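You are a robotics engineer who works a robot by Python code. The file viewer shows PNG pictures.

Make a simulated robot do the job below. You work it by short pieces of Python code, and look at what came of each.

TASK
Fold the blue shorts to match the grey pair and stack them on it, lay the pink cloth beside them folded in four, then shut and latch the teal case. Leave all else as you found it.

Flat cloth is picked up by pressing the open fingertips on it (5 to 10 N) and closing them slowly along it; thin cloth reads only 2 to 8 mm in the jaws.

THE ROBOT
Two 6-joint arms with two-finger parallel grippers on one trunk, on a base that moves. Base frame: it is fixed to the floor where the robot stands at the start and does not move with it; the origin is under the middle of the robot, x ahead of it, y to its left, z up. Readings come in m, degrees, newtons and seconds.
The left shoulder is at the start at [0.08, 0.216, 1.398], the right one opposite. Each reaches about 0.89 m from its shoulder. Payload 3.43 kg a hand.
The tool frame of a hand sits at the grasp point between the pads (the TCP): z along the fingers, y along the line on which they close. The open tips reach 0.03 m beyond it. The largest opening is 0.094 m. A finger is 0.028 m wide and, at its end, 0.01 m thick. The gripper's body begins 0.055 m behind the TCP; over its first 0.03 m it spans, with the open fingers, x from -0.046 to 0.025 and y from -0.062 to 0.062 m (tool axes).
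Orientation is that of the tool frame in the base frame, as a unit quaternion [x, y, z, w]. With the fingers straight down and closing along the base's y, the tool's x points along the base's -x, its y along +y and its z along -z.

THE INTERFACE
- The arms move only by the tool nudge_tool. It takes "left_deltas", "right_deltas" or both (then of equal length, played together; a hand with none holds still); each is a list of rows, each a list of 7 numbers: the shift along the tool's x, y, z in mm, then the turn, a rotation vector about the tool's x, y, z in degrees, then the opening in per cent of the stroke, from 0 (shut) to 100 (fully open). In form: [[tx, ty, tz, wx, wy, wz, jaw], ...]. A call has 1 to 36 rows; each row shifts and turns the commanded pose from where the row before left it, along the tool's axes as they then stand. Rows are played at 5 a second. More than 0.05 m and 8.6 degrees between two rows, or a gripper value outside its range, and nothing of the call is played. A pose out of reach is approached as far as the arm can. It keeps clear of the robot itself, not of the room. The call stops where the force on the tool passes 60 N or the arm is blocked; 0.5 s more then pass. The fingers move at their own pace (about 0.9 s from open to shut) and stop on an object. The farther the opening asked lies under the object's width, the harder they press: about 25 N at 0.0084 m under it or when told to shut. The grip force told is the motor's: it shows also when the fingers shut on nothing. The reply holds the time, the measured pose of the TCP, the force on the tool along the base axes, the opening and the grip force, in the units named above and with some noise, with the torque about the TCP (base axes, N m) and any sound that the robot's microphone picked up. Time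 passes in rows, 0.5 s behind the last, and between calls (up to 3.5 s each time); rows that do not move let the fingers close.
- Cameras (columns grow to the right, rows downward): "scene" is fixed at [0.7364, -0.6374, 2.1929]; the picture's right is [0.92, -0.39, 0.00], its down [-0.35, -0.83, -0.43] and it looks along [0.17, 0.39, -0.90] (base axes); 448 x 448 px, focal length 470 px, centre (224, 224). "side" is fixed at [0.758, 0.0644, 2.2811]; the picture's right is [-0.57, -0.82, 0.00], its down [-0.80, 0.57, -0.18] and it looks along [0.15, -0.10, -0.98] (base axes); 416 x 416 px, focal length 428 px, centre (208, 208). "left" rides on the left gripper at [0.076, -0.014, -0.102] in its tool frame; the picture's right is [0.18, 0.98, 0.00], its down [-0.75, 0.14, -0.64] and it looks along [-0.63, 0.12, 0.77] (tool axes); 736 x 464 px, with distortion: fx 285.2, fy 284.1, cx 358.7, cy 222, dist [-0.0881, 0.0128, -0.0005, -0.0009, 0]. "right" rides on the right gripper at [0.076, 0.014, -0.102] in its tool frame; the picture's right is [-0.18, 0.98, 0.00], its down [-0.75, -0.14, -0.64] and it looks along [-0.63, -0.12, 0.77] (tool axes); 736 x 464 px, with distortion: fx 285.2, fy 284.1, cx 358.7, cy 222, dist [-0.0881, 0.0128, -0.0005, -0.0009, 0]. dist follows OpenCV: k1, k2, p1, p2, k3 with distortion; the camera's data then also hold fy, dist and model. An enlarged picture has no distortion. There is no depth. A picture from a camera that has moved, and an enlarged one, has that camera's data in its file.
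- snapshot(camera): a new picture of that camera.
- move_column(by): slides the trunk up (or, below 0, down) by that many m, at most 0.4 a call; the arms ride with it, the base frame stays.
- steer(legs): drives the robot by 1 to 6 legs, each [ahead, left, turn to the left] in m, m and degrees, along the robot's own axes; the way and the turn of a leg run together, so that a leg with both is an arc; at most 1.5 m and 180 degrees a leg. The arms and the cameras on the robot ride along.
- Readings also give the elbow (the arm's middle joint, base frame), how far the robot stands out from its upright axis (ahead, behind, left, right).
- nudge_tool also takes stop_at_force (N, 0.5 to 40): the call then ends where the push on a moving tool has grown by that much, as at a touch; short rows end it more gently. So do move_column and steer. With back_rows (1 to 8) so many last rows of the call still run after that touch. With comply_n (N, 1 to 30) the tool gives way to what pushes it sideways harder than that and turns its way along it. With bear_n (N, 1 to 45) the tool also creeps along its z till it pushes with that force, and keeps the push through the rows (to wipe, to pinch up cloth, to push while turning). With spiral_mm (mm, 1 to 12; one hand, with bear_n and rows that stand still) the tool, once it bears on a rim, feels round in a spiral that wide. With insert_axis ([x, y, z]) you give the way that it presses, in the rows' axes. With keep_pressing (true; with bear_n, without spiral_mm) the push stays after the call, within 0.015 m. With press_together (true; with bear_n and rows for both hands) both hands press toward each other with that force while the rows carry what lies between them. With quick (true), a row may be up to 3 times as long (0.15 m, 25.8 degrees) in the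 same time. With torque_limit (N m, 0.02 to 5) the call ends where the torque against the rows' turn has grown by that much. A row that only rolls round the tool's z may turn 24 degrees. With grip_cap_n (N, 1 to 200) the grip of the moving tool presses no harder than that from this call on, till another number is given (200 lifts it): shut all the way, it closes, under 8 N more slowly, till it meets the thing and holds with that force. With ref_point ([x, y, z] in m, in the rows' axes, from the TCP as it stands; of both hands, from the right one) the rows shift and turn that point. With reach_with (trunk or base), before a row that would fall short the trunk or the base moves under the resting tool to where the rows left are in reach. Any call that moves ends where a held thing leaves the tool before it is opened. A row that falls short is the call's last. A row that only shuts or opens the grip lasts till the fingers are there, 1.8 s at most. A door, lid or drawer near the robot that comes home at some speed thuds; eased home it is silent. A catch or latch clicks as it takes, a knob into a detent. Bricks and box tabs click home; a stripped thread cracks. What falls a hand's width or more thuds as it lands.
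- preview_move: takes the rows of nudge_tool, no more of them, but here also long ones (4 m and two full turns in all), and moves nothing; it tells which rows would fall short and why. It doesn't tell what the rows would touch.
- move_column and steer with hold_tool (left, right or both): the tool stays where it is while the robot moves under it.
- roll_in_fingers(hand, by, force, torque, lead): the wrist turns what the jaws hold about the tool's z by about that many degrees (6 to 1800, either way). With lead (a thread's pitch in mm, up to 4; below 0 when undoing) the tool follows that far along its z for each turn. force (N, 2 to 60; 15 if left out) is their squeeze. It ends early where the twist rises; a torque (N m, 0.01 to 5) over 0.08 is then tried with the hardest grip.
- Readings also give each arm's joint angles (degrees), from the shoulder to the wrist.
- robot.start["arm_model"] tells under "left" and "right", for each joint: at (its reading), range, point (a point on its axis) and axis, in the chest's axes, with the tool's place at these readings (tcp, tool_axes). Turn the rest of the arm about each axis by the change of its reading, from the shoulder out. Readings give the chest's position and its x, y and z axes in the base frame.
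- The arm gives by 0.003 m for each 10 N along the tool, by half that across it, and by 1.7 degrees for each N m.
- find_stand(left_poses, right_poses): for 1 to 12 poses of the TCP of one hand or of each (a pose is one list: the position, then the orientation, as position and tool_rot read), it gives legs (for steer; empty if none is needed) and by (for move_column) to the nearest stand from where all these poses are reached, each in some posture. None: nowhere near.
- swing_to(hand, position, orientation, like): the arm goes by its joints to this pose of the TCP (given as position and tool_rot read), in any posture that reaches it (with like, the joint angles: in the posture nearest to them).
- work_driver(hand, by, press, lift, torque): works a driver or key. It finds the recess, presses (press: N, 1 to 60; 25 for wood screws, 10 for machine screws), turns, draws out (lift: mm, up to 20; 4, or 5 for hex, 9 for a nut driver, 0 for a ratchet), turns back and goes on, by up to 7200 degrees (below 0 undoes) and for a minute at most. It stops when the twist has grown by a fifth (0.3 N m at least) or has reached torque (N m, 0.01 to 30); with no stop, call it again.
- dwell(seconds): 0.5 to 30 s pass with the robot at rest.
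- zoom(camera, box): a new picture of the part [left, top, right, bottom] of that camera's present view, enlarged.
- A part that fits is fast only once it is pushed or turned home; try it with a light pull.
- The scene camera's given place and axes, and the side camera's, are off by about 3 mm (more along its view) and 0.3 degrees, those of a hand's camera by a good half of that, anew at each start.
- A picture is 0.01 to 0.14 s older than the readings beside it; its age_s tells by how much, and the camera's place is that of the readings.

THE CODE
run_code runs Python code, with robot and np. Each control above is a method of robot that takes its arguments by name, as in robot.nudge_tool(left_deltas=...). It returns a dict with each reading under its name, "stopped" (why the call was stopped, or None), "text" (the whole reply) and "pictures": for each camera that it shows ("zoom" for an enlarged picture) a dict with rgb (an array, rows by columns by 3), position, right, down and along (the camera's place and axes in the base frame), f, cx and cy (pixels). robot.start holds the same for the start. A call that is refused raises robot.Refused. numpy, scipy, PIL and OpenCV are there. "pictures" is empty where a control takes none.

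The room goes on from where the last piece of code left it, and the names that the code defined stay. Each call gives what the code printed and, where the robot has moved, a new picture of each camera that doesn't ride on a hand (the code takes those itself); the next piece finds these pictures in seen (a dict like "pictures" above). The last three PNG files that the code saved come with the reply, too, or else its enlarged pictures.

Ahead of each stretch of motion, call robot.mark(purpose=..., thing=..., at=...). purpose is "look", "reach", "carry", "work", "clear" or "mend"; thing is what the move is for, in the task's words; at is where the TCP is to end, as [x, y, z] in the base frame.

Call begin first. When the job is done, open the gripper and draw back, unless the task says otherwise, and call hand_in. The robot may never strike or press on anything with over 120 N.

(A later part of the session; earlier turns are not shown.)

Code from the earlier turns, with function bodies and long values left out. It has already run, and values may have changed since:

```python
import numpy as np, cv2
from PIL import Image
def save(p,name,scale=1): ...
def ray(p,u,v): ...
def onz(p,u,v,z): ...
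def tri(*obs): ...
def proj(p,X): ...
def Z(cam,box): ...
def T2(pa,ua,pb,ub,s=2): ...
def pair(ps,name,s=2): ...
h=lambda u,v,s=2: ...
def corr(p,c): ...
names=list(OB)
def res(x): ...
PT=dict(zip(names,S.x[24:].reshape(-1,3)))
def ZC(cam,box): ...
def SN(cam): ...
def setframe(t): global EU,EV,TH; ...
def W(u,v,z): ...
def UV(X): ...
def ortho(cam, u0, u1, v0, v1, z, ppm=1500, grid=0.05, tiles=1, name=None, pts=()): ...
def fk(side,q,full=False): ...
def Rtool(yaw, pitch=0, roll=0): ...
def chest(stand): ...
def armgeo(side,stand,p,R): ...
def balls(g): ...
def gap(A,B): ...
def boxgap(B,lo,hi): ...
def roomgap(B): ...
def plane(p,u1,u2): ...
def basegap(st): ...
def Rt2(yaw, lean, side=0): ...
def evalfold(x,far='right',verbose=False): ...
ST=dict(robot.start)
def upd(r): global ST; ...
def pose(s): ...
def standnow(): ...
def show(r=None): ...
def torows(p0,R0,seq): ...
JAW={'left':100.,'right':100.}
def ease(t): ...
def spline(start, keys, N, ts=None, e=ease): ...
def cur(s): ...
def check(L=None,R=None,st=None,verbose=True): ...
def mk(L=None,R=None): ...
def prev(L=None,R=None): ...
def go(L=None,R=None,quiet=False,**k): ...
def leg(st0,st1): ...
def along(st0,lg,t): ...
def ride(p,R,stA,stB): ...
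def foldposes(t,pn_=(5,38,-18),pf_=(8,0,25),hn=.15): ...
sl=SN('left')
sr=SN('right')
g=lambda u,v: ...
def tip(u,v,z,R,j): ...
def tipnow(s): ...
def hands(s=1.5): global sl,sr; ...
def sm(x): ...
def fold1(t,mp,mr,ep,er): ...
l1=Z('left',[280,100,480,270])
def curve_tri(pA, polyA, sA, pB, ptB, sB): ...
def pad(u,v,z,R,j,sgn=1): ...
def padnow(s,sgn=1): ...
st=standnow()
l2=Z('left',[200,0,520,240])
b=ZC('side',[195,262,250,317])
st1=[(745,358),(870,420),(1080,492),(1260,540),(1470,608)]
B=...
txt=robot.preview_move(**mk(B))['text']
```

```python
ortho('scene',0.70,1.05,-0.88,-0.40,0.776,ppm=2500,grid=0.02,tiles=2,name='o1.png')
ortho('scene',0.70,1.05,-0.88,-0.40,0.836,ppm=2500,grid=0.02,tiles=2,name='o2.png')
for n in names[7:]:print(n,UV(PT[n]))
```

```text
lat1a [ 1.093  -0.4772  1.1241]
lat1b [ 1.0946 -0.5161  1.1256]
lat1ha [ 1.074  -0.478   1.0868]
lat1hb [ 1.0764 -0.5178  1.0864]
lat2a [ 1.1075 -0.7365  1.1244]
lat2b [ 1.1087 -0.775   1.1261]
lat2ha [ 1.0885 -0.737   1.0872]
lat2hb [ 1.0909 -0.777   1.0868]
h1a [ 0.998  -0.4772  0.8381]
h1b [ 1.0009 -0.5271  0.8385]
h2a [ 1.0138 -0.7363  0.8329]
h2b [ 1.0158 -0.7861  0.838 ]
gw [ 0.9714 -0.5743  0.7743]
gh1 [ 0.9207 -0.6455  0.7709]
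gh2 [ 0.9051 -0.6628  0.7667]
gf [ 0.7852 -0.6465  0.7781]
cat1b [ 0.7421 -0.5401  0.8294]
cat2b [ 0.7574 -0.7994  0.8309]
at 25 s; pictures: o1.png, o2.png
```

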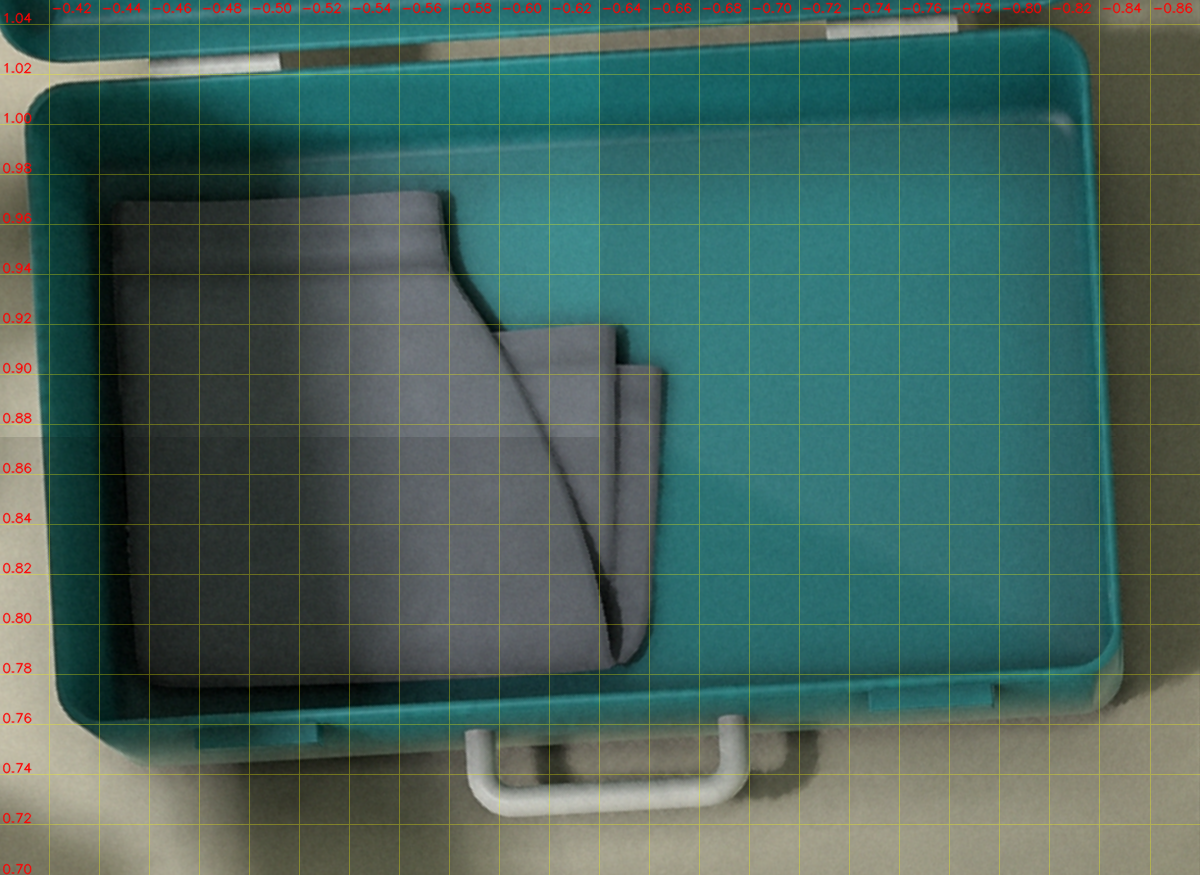

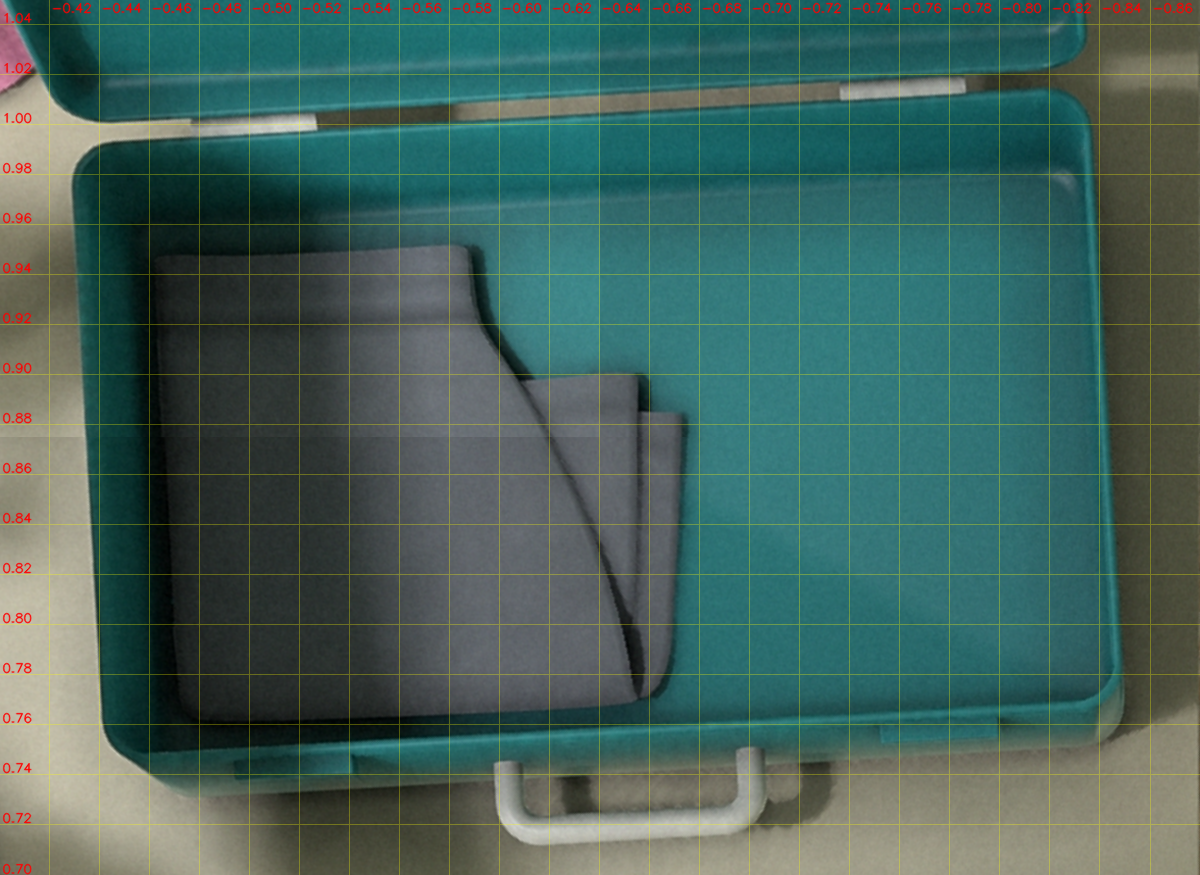

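```python
RL=Rtool(-90,0,-10);RR=Rtool(90,0,10)
Lq=spline(cur('left'),[tip(.655,-.30,.85,Rtool(-25,-5,-32),55),tip(.70,-.20,.845,RL,62)],18)
Rq=spline(cur('right'),[tip(.82,-.275,.85,Rtool(30,0,20),70),tip(.70,-.328,.845,RR,62)],18,e=lambda t:ease(np.clip((t-.1)/.9,0,1)))
check(Lq,Rq);prev(Lq,Rq)
for S2 in[(.35,-.30,-8,1.398),(.35,-.31,-12,1.398),(.36,-.30,-15,1.398)]:
    print(S2,round(basegap(S2),3),[round(basegap(along(standnow(),leg(standnow(),S2),t)),3) for t in(.25,.5,.75)])
    PL=[tip(.70,-.2,.765,RL,0),tip(.70,-.2,1.04,RL,0),tip(.96,-.50,1.0,Rtool(-88,15,-10),0),tip(.8,-.50,.79,Rtool(-88,15,-10),0)]
    PR=[tip(.70,-.328,.765,RR,0),tip(.70,-.328,1.04,RR,0),tip(.96,-.628,1.0,Rtool(92,15,10),0),tip(.8,-.628,.79,Rtool(92,15,10),0)]
    check(PL,PR,S2)
```

```text
{'arms': (0.046, 10), 'box': (0.161, 17), 'wall': (0.206, 0), 'fan': (0.113, 17), 'lid': (0.104, 0), 'reachL': (0.105, 0), 'reachR': (0.148, 0), 'wpL': (20.357, 12), 'wpR': (20.22, 11), 'yawL': (54.855, 0), 'yawR': (98.106, 8)}
left_deltas 18 max step 22.5 7.5
right_deltas 18 max step 17.1 8.0
every row is in reach
(0.35, -0.3, -8, 1.398) 0.049 [np.float64(0.041), np.float64(0.032), np.float64(0.035)]
{'arms': (0.065, 2), 'box': (0.161, 0), 'wall': (0.136, 2), 'fan': (0.113, 0), 'lid': (-0.0, 2), 'reachL': (0.082, 3), 'reachR': (0.131, 2), 'wpL': (-19.296, 1), 'wpR': (-13.596, 1), 'yawL': (62.67, 3), 'yawR': (71.642, 1)}
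(0.35, -0.31, -12, 1.398) 0.066 [np.float64(0.04), np.float64(0.033), np.float64(0.043)]
{'arms': (0.065, 2), 'box': (0.161, 0), 'wall': (0.136, 2), 'fan': (0.111, 0), 'lid': (-0.0, 2), 'reachL': (0.099, 3), 'reachR': (0.12, 2), 'wpL': (-20.147, 1), 'wpR': (-12.274, 1), 'yawL': (66.682, 3), 'yawR': (66.976, 1)}
(0.36, -0.3, -15, 1.398) 0.06 [np.float64(0.035), np.float64(0.025), np.float64(0.035)]
{'arms': (0.065, 2), 'box': (0.161, 0), 'wall': (0.136, 2), 'fan': (0.11, 0), 'lid': (-0.0, 2), 'reachL': (0.106, 3), 'reachR': (0.116, 2), 'wpL': (-19.945, 1), 'wpR': (-12.611, 1), 'yawL': (67.283, 3), 'yawR': (65.339, 0)}
at 25 s; pictures: scene, side
```

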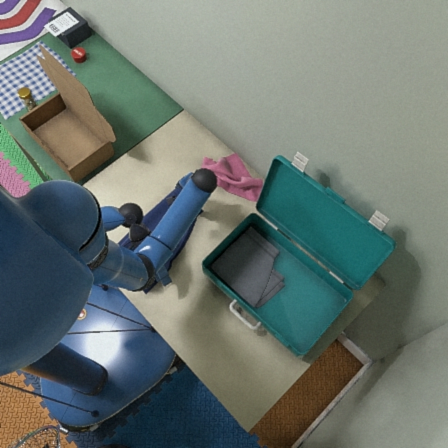

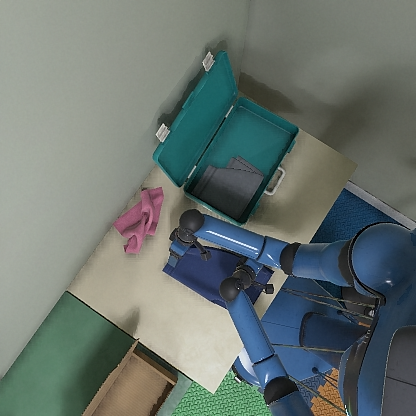

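```python
robot.mark(purpose='reach',thing='blue shorts',at=[float(x) for x in W(.70,-.2,.793)])
go(Lq,Rq)
S2=(.345,-.305,-11,1.398);lg=leg(standnow(),S2);print(lg)
for t in np.linspace(0,1,5):
    s_=along(standnow(),lg,t);print(round(basegap(s_),3),check([cur('left')],[cur('right')],s_,False))
hands()
ortho('side',0.5,0.95,-0.46,0.0,0.768,ppm=2200,grid=0.02,tiles=2,name='o2.png')
```

```text
left uvz [ 0.7001 -0.1951  0.8748] zaxis [-0.   -0.17 -0.98] w 0.0584 grip 0.1 F [ 2.3 -0.8 -1.6] q [-41.6, 6.1, 0.0, 96.8, 9.5, -99.5, -68.5]
right uvz [ 0.7006 -0.334   0.8745] zaxis [ 0.    0.17 -0.98] w 0.0596 grip 0.0 F [0.7 0.1 2.7] q [6.4, -22.1, 0.0, 123.8, 9.7, -98.7, -72.7]
t 28.7 stand [ 0.336 -0.264 22.2    1.398] out [0.43, 0.39, 0.35, 0.36]
  > left joints allow a turn about the tool's z of: [100.0, -240.0]
  > right joints allow a turn about the tool's z of: [240.0, -100.0]
[0.0049249567176102805, -0.04218249695946634, -33.2]
0.048 {'arms': (0.067, 0), 'box': (0.162, 0), 'wall': (0.368, 0), 'fan': (0.113, 0), 'lid': (0.242, 0), 'reachL': (0.173, 0), 'reachR': (0.291, 0), 'wpL': (21.852, 0), 'wpR': (22.923, 0), 'yawL': (66.186, 0), 'yawR': (101.851, 0)}
0.041 {'arms': (0.067, 0), 'box': (0.162, 0), 'wall': (0.368, 0), 'fan': (0.112, 0), 'lid': (0.242, 0), 'reachL': (0.202, 0), 'reachR': (0.273, 0), 'wpL': (20.84, 0), 'wpR': (22.437, 0), 'yawL': (74.216, 0), 'yawR': (98.647, 0)}
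0.034 {'arms': (0.067, 0), 'box': (0.162, 0), 'wall': (0.368, 0), 'fan': (0.114, 0), 'lid': (0.242, 0), 'reachL': (0.231, 0), 'reachR': (0.251, 0), 'wpL': (20.407, 0), 'wpR': (22.029, 0), 'yawL': (83.214, 0), 'yawR': (87.303, 0)}
0.041 {'arms': (0.067, 0), 'box': (0.162, 0), 'wall': (0.368, 0), 'fan': (0.115, 0), 'lid': (0.242, 0), 'reachL': (0.256, 0), 'reachR': (0.226, 0), 'wpL': (20.474, 0), 'wpR': (21.979, 0), 'yawL': (93.565, 0), 'yawR': (77.558, 0)}
0.06 {'arms': (0.067, 0), 'box': (0.162, 0), 'wall': (0.368, 0), 'fan': (0.11, 0), 'lid': (0.242, 0), 'reachL': (0.278, 0), 'reachR': (0.199, 0), 'wpL': (20.851, 0), 'wpR': (22.415, 0), 'yawL': (105.795, 0), 'yawR': (68.969, 0)}
at 29 s; pictures: scene, side, sl.png, sr.png, o2.png
```

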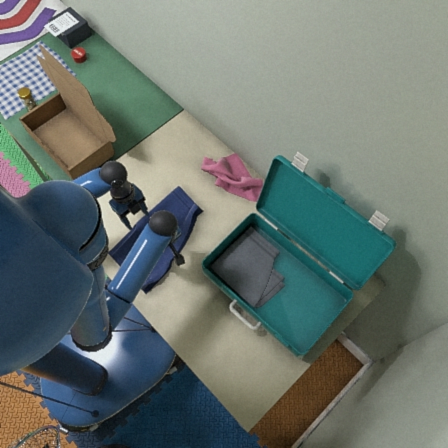

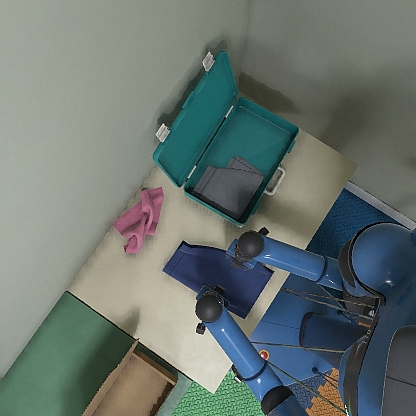

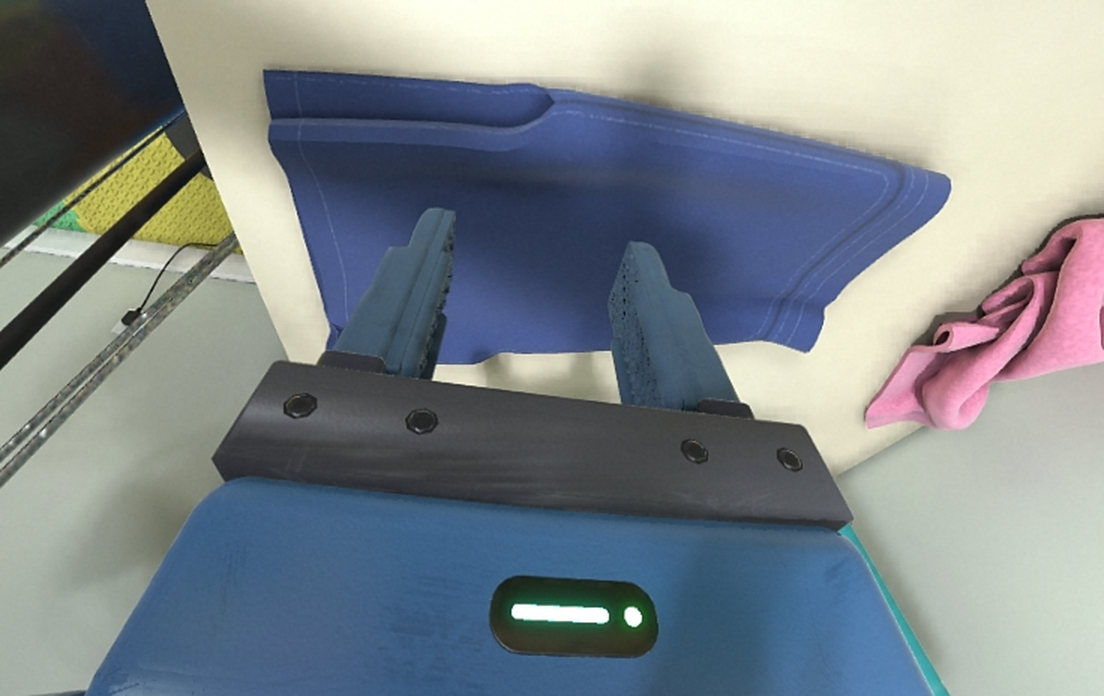

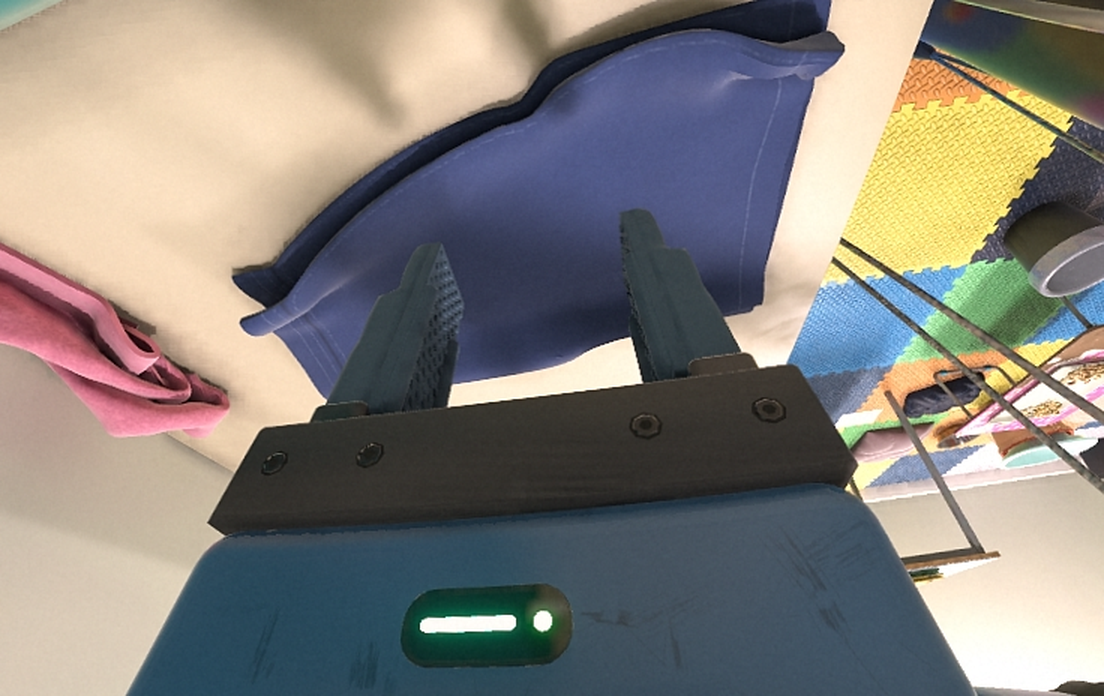

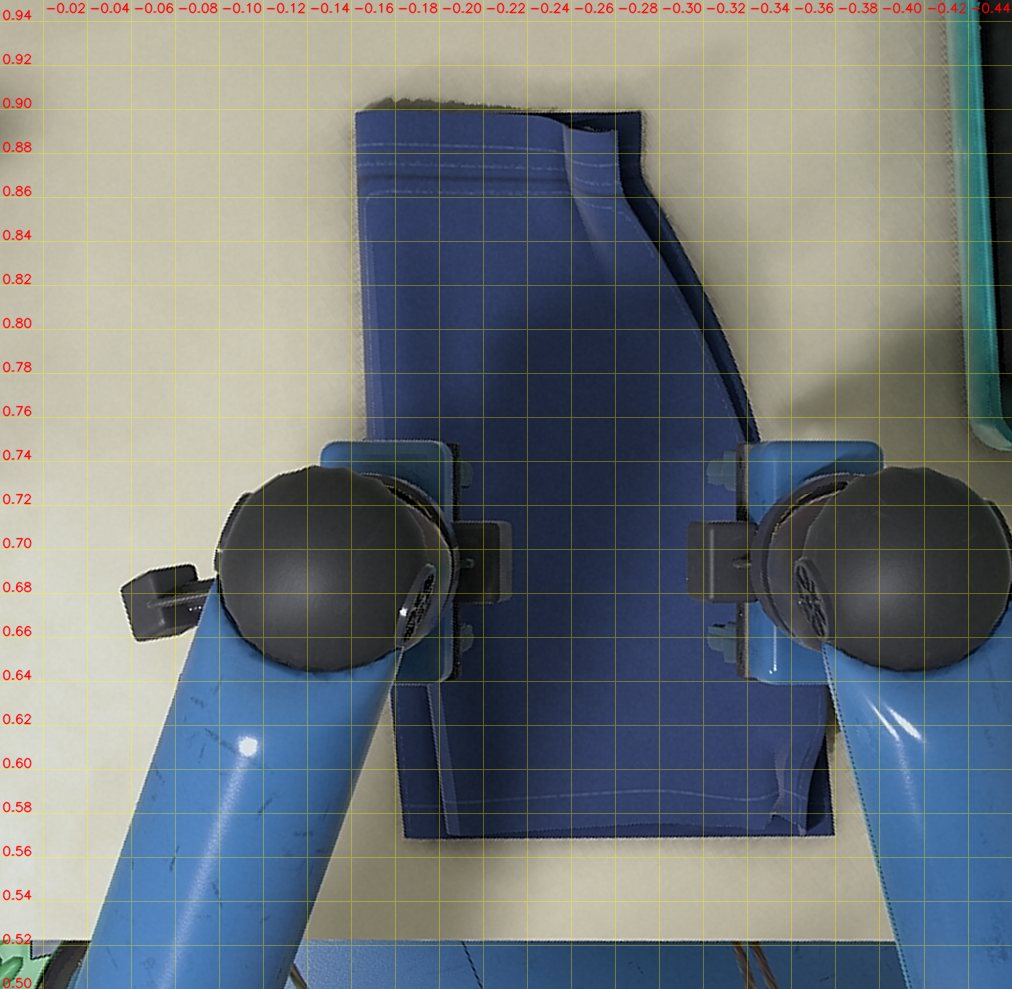

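```python
r=upd(robot.steer(legs=[lg],hold_tool='both'));show(r);print(tipnow('left'),tipnow('right'))
hands()
ortho(sl,0.55,0.92,-0.3,-0.12,0.77,ppm=2500,grid=0.02,name='o1.png');ortho(sr,0.55,0.92,-0.42,-0.24,0.768,ppm=2500,grid=0.02,name='o2.png')
Image.fromarray(np.hstack([np.array(Image.open('o1.png')),np.array(Image.open('o2.png'))])).save('o3.png')
```

```text
left uvz [ 0.699  -0.1929  0.8746] zaxis [ 0.   -0.18 -0.98] w 0.0584 grip 0.1 F [ 2.4 -1.3 -1.8] q [-2.3, -18.0, 0.0, 120.9, 10.1, -100.1, -74.8]
right uvz [ 0.7001 -0.3308  0.8742] zaxis [ 0.    0.17 -0.99] w 0.0596 grip 0.0 F [-0.4  1.1  1.8] q [-37.6, 0.1, 0.0, 103.8, 8.8, -99.2, -61.5]
t 33.8 stand [  0.342  -0.3   -10.9     1.398] out [0.42, 0.36, 0.35, 0.34]
[ 0.6991 -0.1983  0.8451] [ 0.7001 -0.3257  0.8446]
at 34 s; pictures: scene, side, o1.png, o2.png, o3.png
```

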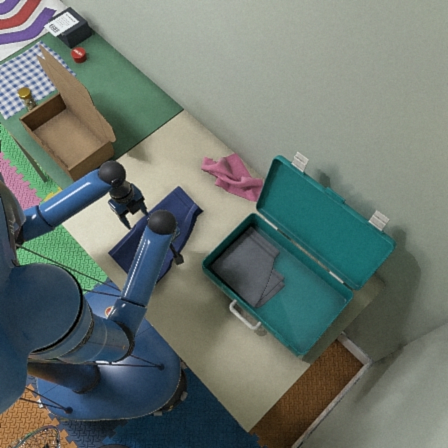

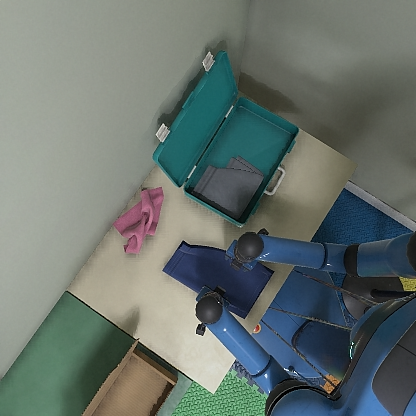

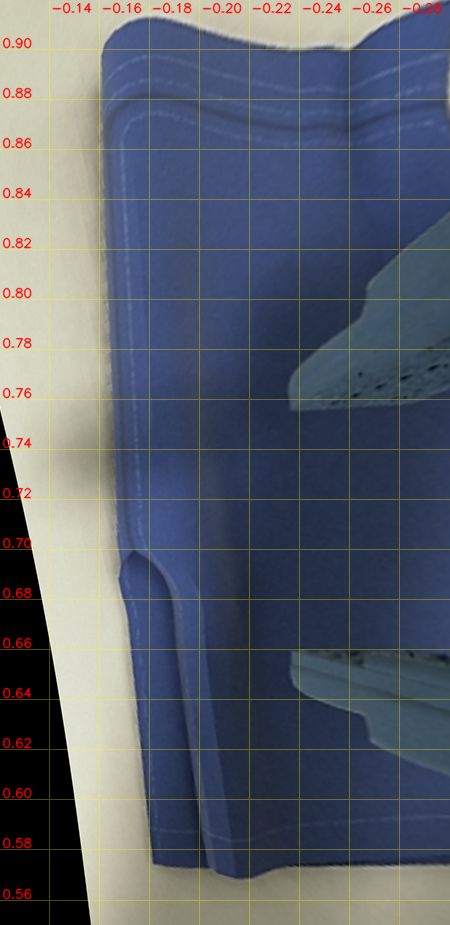

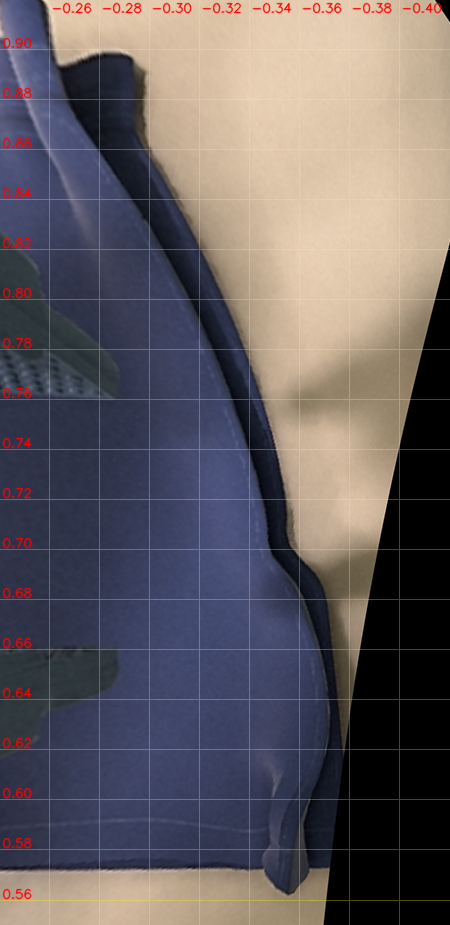

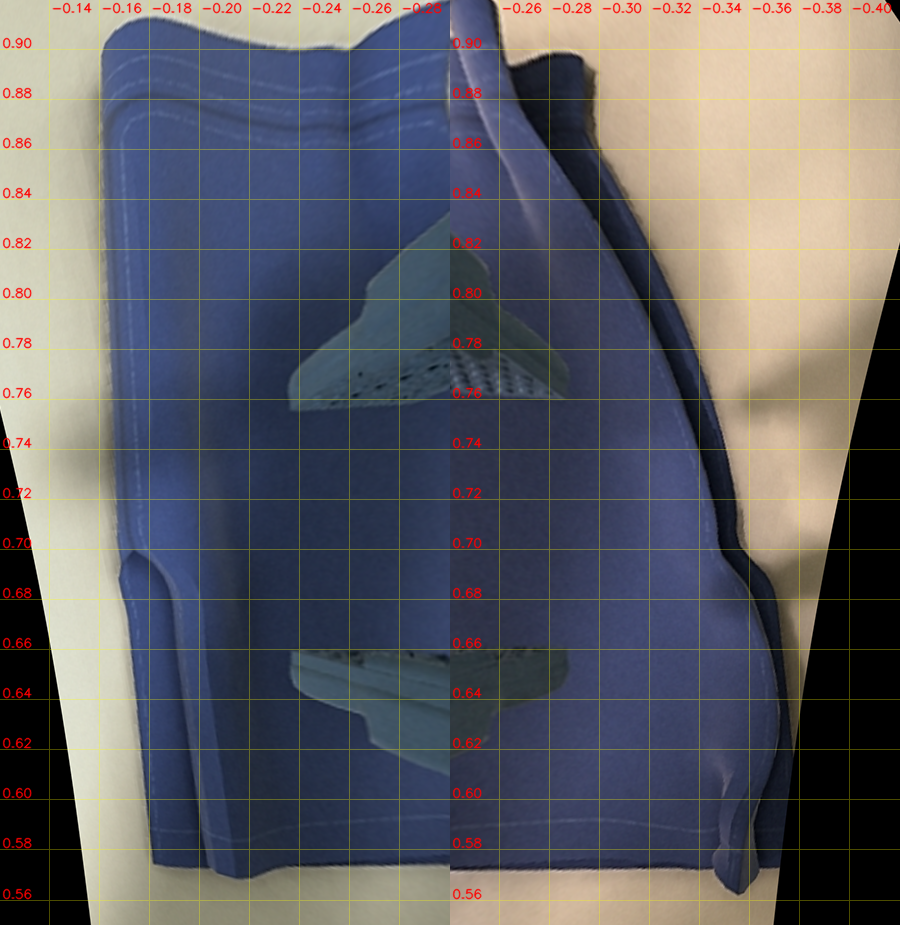

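```python
RL=Rtool(-90,0,-6);RR=Rtool(90,0,6)
Lq=spline(cur('left'),[tip(.702,-.206,.768,RL,62)],6);Rq=spline(cur('right'),[tip(.702,-.327,.768,RR,62)],6)
check(Lq,Rq);go(Lq,Rq,quiet=True);print(ST['left_contact_force'],ST['right_contact_force'])
z0=[[0,0,0,0,0,0,62]]*5
r=upd(robot.nudge_tool(left_deltas=z0,right_deltas=z0,bear_n=10,keep_pressing=True));show(r);print(tipnow('left'),tipnow('right'))
```

```text
{'arms': (0.04, 5), 'box': (0.162, 0), 'wall': (0.366, 5), 'fan': (0.111, 1), 'lid': (0.244, 5), 'reachL': (0.21, 5), 'reachR': (0.14, 5), 'wpL': (22.541, 0), 'wpR': (23.385, 0), 'yawL': (99.893, 5), 'yawR': (67.578, 5)}
[3.1, -1.5, -0.9] [0.1, -0.2, 2.4]
left uvz [ 0.7018 -0.2031  0.7949] zaxis [ 0.   -0.1  -0.99] w 0.0584 grip 0.1 F [ 1.  -0.4  9.9] q [-7.6, -16.2, 0.0, 105.4, 5.6, -87.2, -71.7]
right uvz [ 0.7014 -0.3295  0.7951] zaxis [ 0.    0.1  -0.99] w 0.0576 grip 0.1 F [ 1.1 -2.2  9.5] q [-39.7, 1.6, 0.0, 88.2, 5.0, -86.9, -61.5]
t 37.0 stand [  0.342  -0.3   -10.9     1.398] out [0.41, 0.36, 0.35, 0.34]
  > left_mean force: [1.81, -0.26, 7.34]
  > left_still pressing with: 10
  > right_mean force: [1.38, -0.78, 6.09]
  > right_still pressing with: 10
  > left joints allow a turn about the tool's z of: [100.0, -240.0]
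  > right joints allow a turn about the tool's z of: [230.0, -110.0]
[ 0.7019 -0.2062  0.7651] [ 0.7015 -0.3265  0.7653]
at 37 s; pictures: scene, side
```

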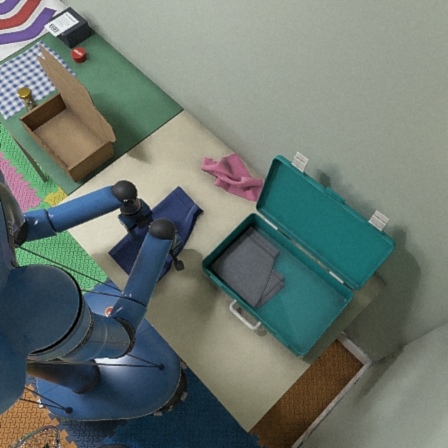

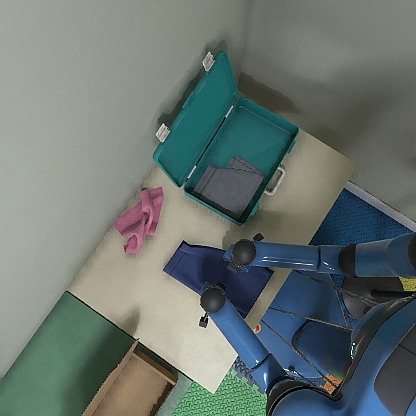

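```python
js=[56,50,44,38,32,26,20,14,7,0,0,0]
rows=[[0,0,0,0,0,0,j] for j in js]
r=upd(robot.nudge_tool(left_deltas=rows,right_deltas=rows,bear_n=9));JAW.update(left=0,right=0);show(r)
print(tipnow('left'),tipnow('right'))
hands()
ortho('side',0.5,0.95,-0.46,0.0,0.768,ppm=2200,grid=0.02,tiles=2,name='o2.png')
```

```text
left uvz [ 0.7025 -0.2044  0.7951] zaxis [ 0.  -0.1 -1. ] w 0.0076 grip 12.0 F [ 0.6 -1.4  6.5] q [-8.1, -16.0, 0.0, 105.4, 5.3, -87.3, -71.3]
right uvz [ 0.702  -0.329   0.7957] zaxis [ 0.01  0.1  -0.99] w 0.0072 grip 18.6 F [2.  0.3 9.5] q [-39.7, 1.5, 0.0, 88.5, 5.1, -86.8, -60.9]
t 42.5 stand [  0.342  -0.3   -10.9     1.398] out [0.41, 0.36, 0.35, 0.34]
  > left_mean force: [1.52, -0.67, 9.1]
  > right_mean force: [0.91, 0.15, 9.12]
  > left joints allow a turn about the tool's z of: [100.0, -240.0]
  > right joints allow a turn about the tool's z of: [230.0, -110.0]
[ 0.7026 -0.2074  0.7652] [ 0.7023 -0.3258  0.7659]
at 42 s; pictures: scene, side, sl.png, sr.png, o2.png
```

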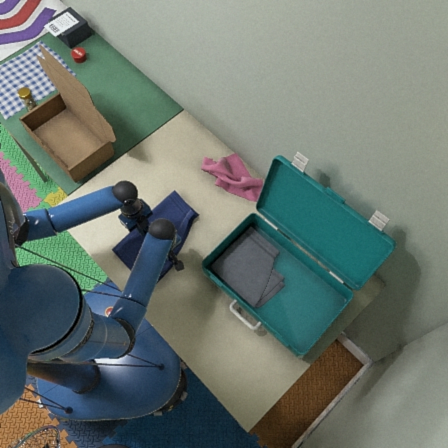

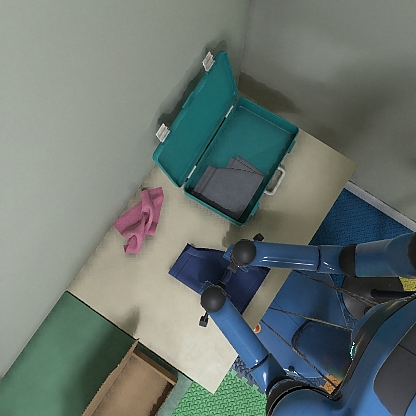

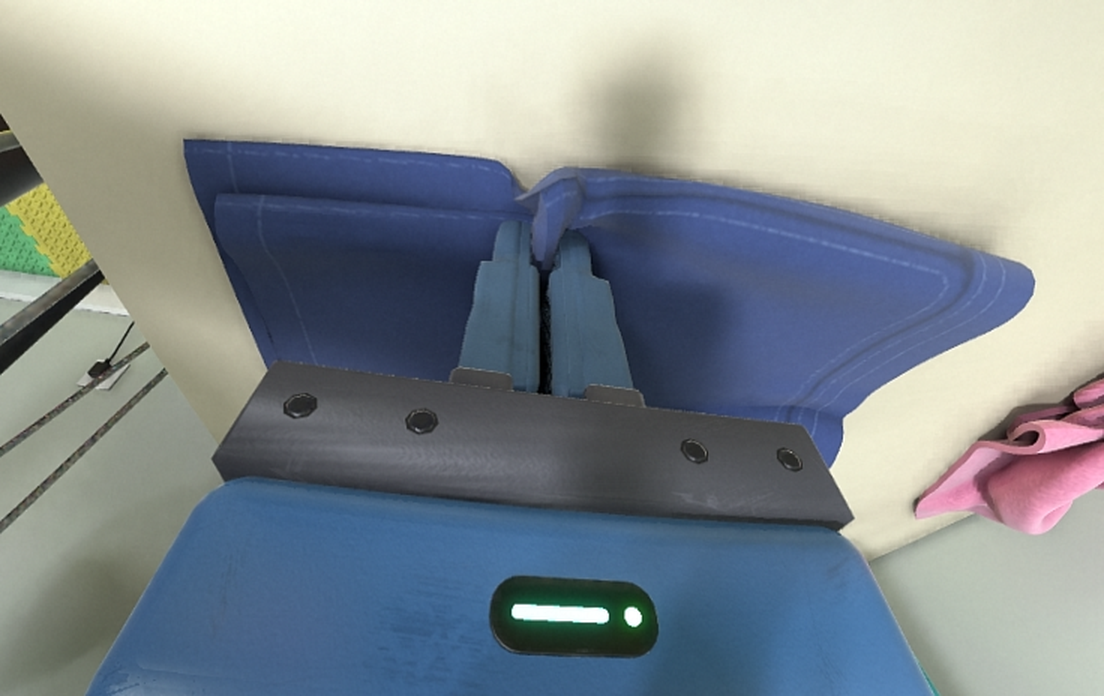

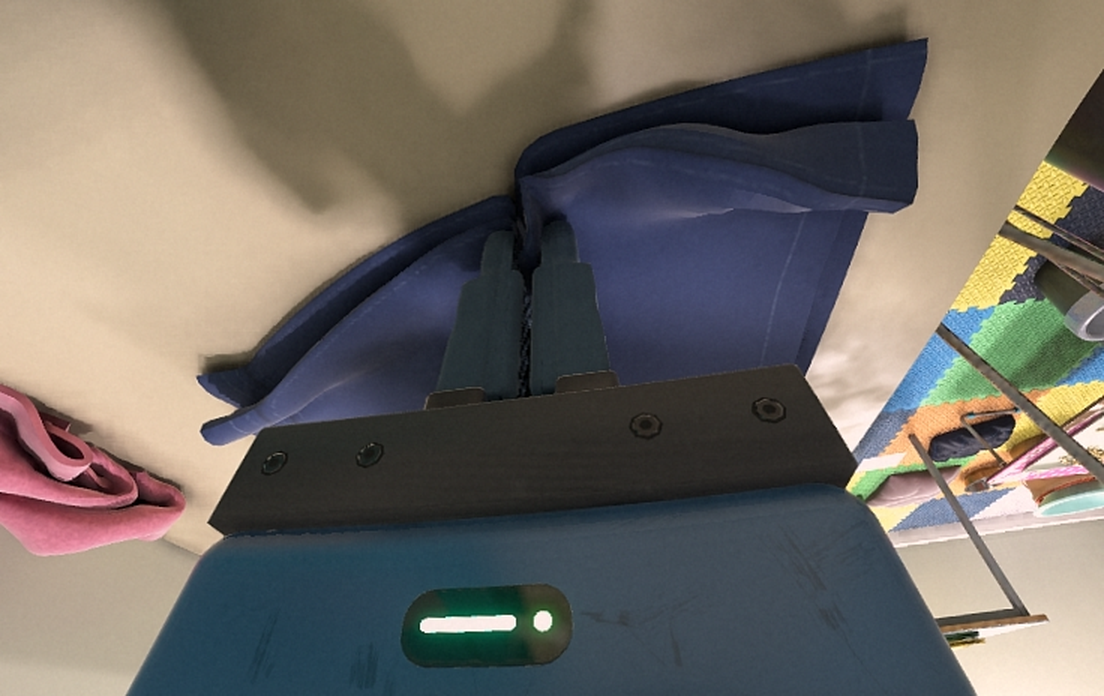

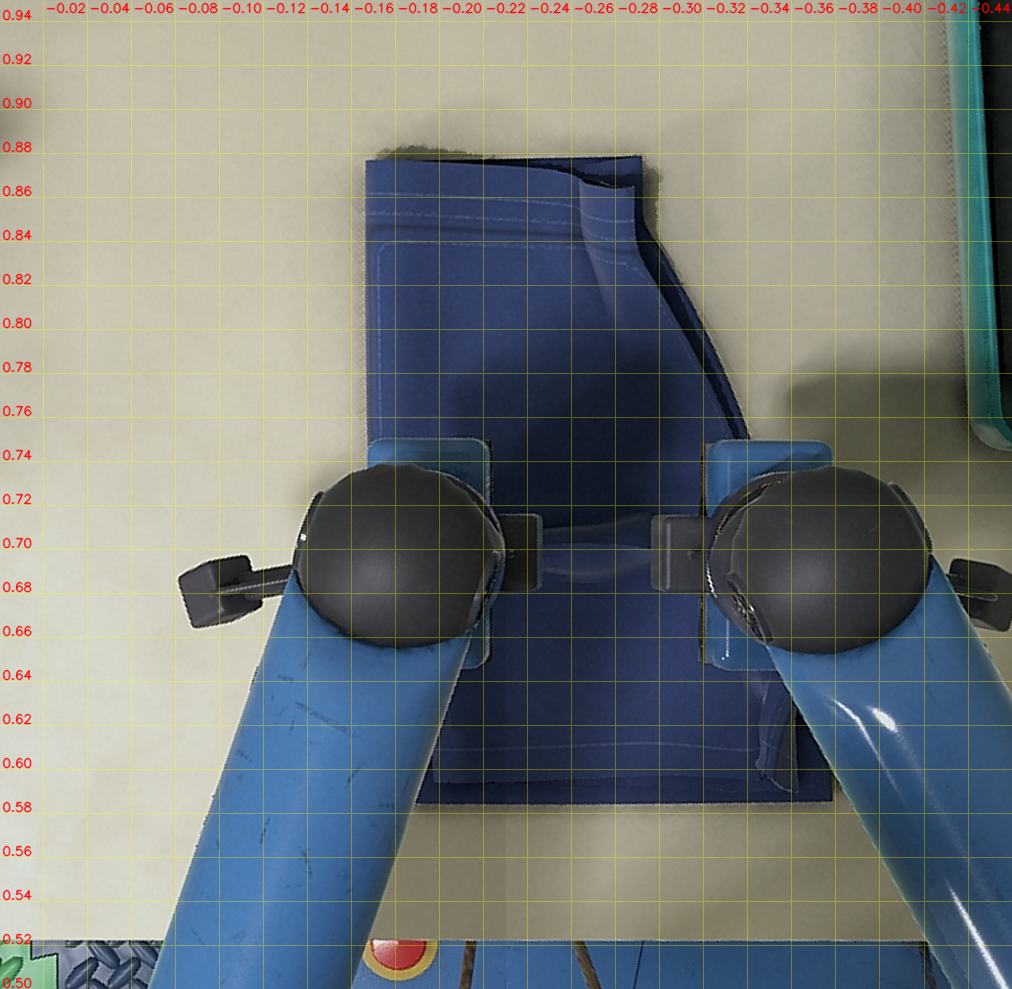

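```python
tl=tipnow('left');tr=tipnow('right')
robot.mark(purpose='carry',thing='blue shorts',at=[float(x) for x in W(.80,-.495,.82)])
Lq=spline(cur('left'),[tip(tl[0]+.006,tl[1],.825,Rtool(-90,3,-6),0)],6);Rq=spline(cur('right'),[tip(tr[0]+.006,tr[1],.825,Rtool(90,3,6),0)],6)
go(Lq,Rq);hands()
```

```text
left uvz [ 0.7072 -0.2033  0.8513] zaxis [ 0.05 -0.11 -0.99] w 0.0072 grip 11.4 F [ 1.2 -1.2 -2.3] q [-7.7, -17.3, 0.0, 116.4, 5.3, -94.5, -70.9]
right uvz [ 0.7075 -0.3293  0.8516] zaxis [ 0.04  0.1  -0.99] w 0.0072 grip 18.9 F [-0.9  2.7  2.9] q [-39.9, 0.8, 0.0, 99.3, 3.9, -95.0, -60.2]
t 43.9 stand [  0.342  -0.3   -10.9     1.398] out [0.41, 0.36, 0.35, 0.34]
  > left joints allow a turn about the tool's z of: [100.0, -240.0]
  > right joints allow a turn about the tool's z of: [230.0, -110.0]
at 44 s; pictures: scene, side, sl.png, sr.png
```

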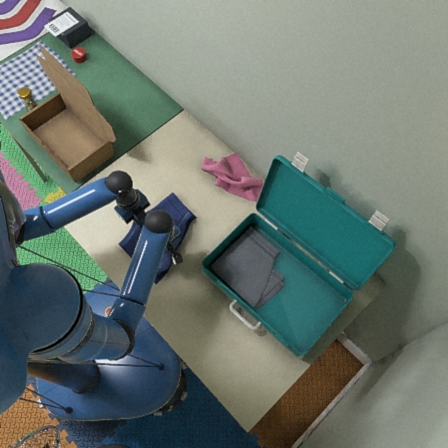

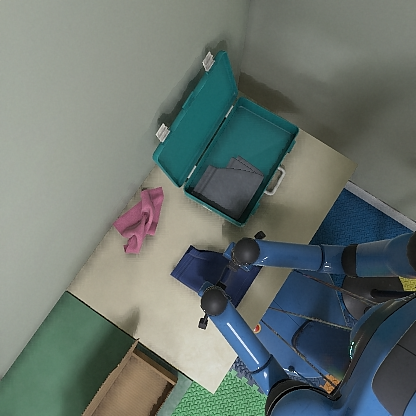

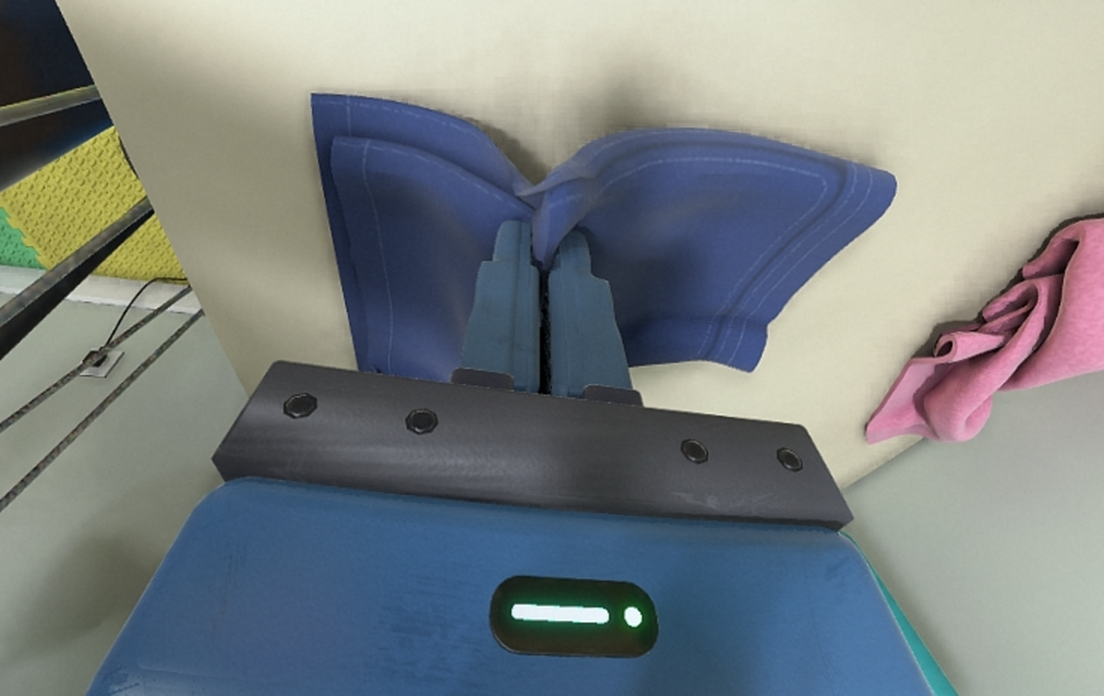

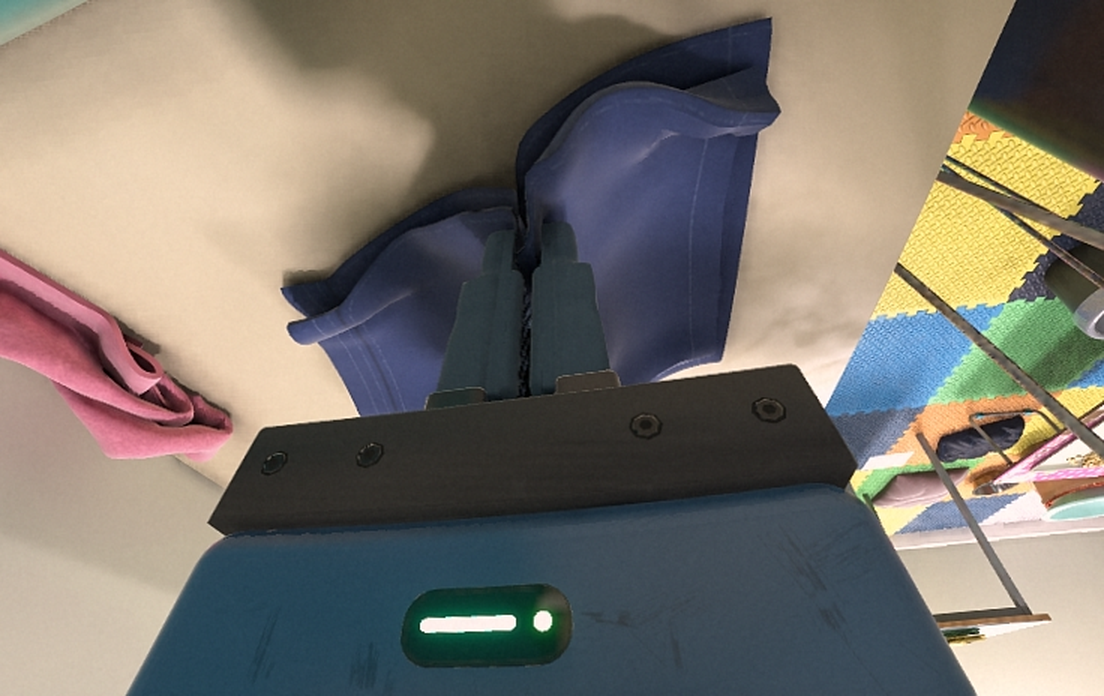

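```python
CA=np.radians(3.3);HC=np.array([1.007,-.632,.838])
cU=np.cos(CA)*EU+np.sin(CA)*EV;cV=-np.sin(CA)*EU+np.cos(CA)*EV
def toC(X): X=np.asarray(X)-W(*HC);return np.stack([X@cU,X@cV,X[...,2]],-1)
def fromC(a,b_,c): return W(*HC)+a*cU+b_*cV+np.array([0,0,c])
LID=[104.]
def lidgap(B):
    P=toC(B[:,:3]);a=np.radians(LID[0]);d=np.array([-np.cos(a),0,np.sin(a)]);n=np.array([np.sin(a),0,np.cos(a)])
    Q=np.c_[P@d,P[:,1],P@n]
    return (np.linalg.norm(Q-np.clip(Q,[0,-.205,-.003],[.30,.205,.03]),axis=1)-B[:,3]).min()
_rg=roomgap
def roomgap(B):
    d=_rg(B);d['lid']=lidgap(B);return d
def pairposes(u,v,z,pitch,yaw,sep,roll=6,j=0):
    a=np.radians(yaw)
    return tip(u,v,z,Rtool(-90+yaw,pitch,-roll),j),tip(u+sep*np.sin(a),v-sep*np.cos(a),z,Rtool(90+yaw,pitch,roll),j)
SEP=0.1195
K=[pairposes(.745,-.207,.93,14,0,SEP),pairposes(.81,-.25,1.03,26,.5,SEP),pairposes(.885,-.40,1.045,24,1.5,SEP),pairposes(.915,-.497,1.04,20,2.3,SEP)]
Lq=spline(cur('left'),[k[0] for k in K],24);Rq=spline(cur('right'),[k[1] for k in K],24)
print(np.round([np.linalg.norm((l[0]+l[1][:,2]*.03)-(r_[0]+r_[1][:,2]*.03)) for l,r_ in zip(Lq,Rq)],4))
check(Lq,Rq);prev(Lq,Rq)
```

```text
[0.1196 0.1196 0.1196 0.1196 0.1196 0.1196 0.1195 0.1196 0.1197 0.1198
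 0.1199 0.1199 0.1199 0.12   0.1199 0.1199 0.1198 0.1197 0.1197 0.1196
 0.1196 0.1195 0.1195 0.1195]
{'arms': (0.036, 11), 'box': (0.169, 6), 'wall': (0.187, 23), 'fan': (0.113, 2), 'lid': (0.118, 23), 'reachL': (0.136, 23), 'reachR': (0.185, 0), 'wpL': (9.469, 13), 'wpR': (11.98, 20), 'yawL': (73.106, 23), 'yawR': (66.326, 6)}
left_deltas 24 max step 32.2 2.9
right_deltas 24 max step 32.2 2.9
every row is in reach
at 44 s; pictures: scene, side
```

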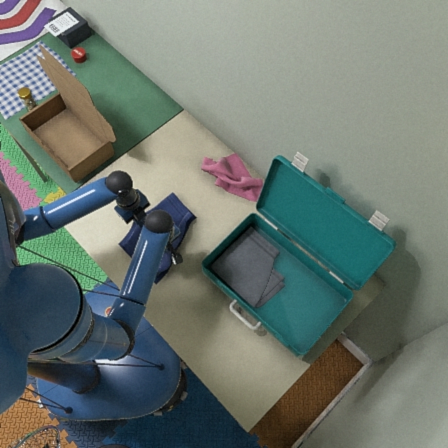

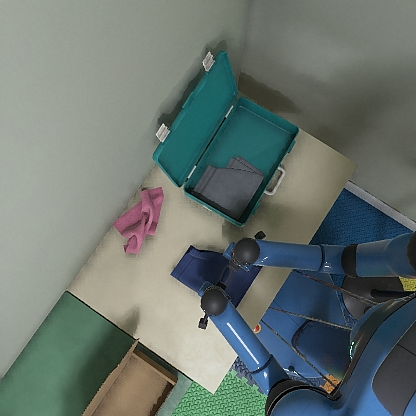

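```python
go(Lq,Rq);print(tipnow('left'),tipnow('right'));hands()
a=ZC('scene',[190,170,320,300]);b=ZC('side',[160,130,290,260]);pair([a,b],'p1.png')
```

```text
left uvz [ 0.9037 -0.4947  1.0674] zaxis [ 0.34 -0.09 -0.93] w 0.0072 grip 11.2 F [ 2.7 -0.1 -1.3] q [-34.6, 34.6, 0.0, 87.6, -10.6, -103.7, -45.7]
right uvz [ 0.9103 -0.6192  1.0672] zaxis [ 0.35  0.1  -0.93] w 0.0072 grip 17.6 F [-0.5 -0.2  0.8] q [3.3, 26.8, 0.0, 101.3, 11.0, -109.3, -99.8]
t 49.4 stand [  0.342  -0.3   -10.9     1.398] out [0.65, 0.36, 0.35, 0.34]
  > left joints allow a turn about the tool's z of: [120.0, -210.0]
  > right joints allow a turn about the tool's z of: [270.0, -70.0]
[ 0.914  -0.4976  1.0394] [ 0.9207 -0.6162  1.0392]
at 50 s; pictures: scene, side, sl.png, sr.png, p1.png
```

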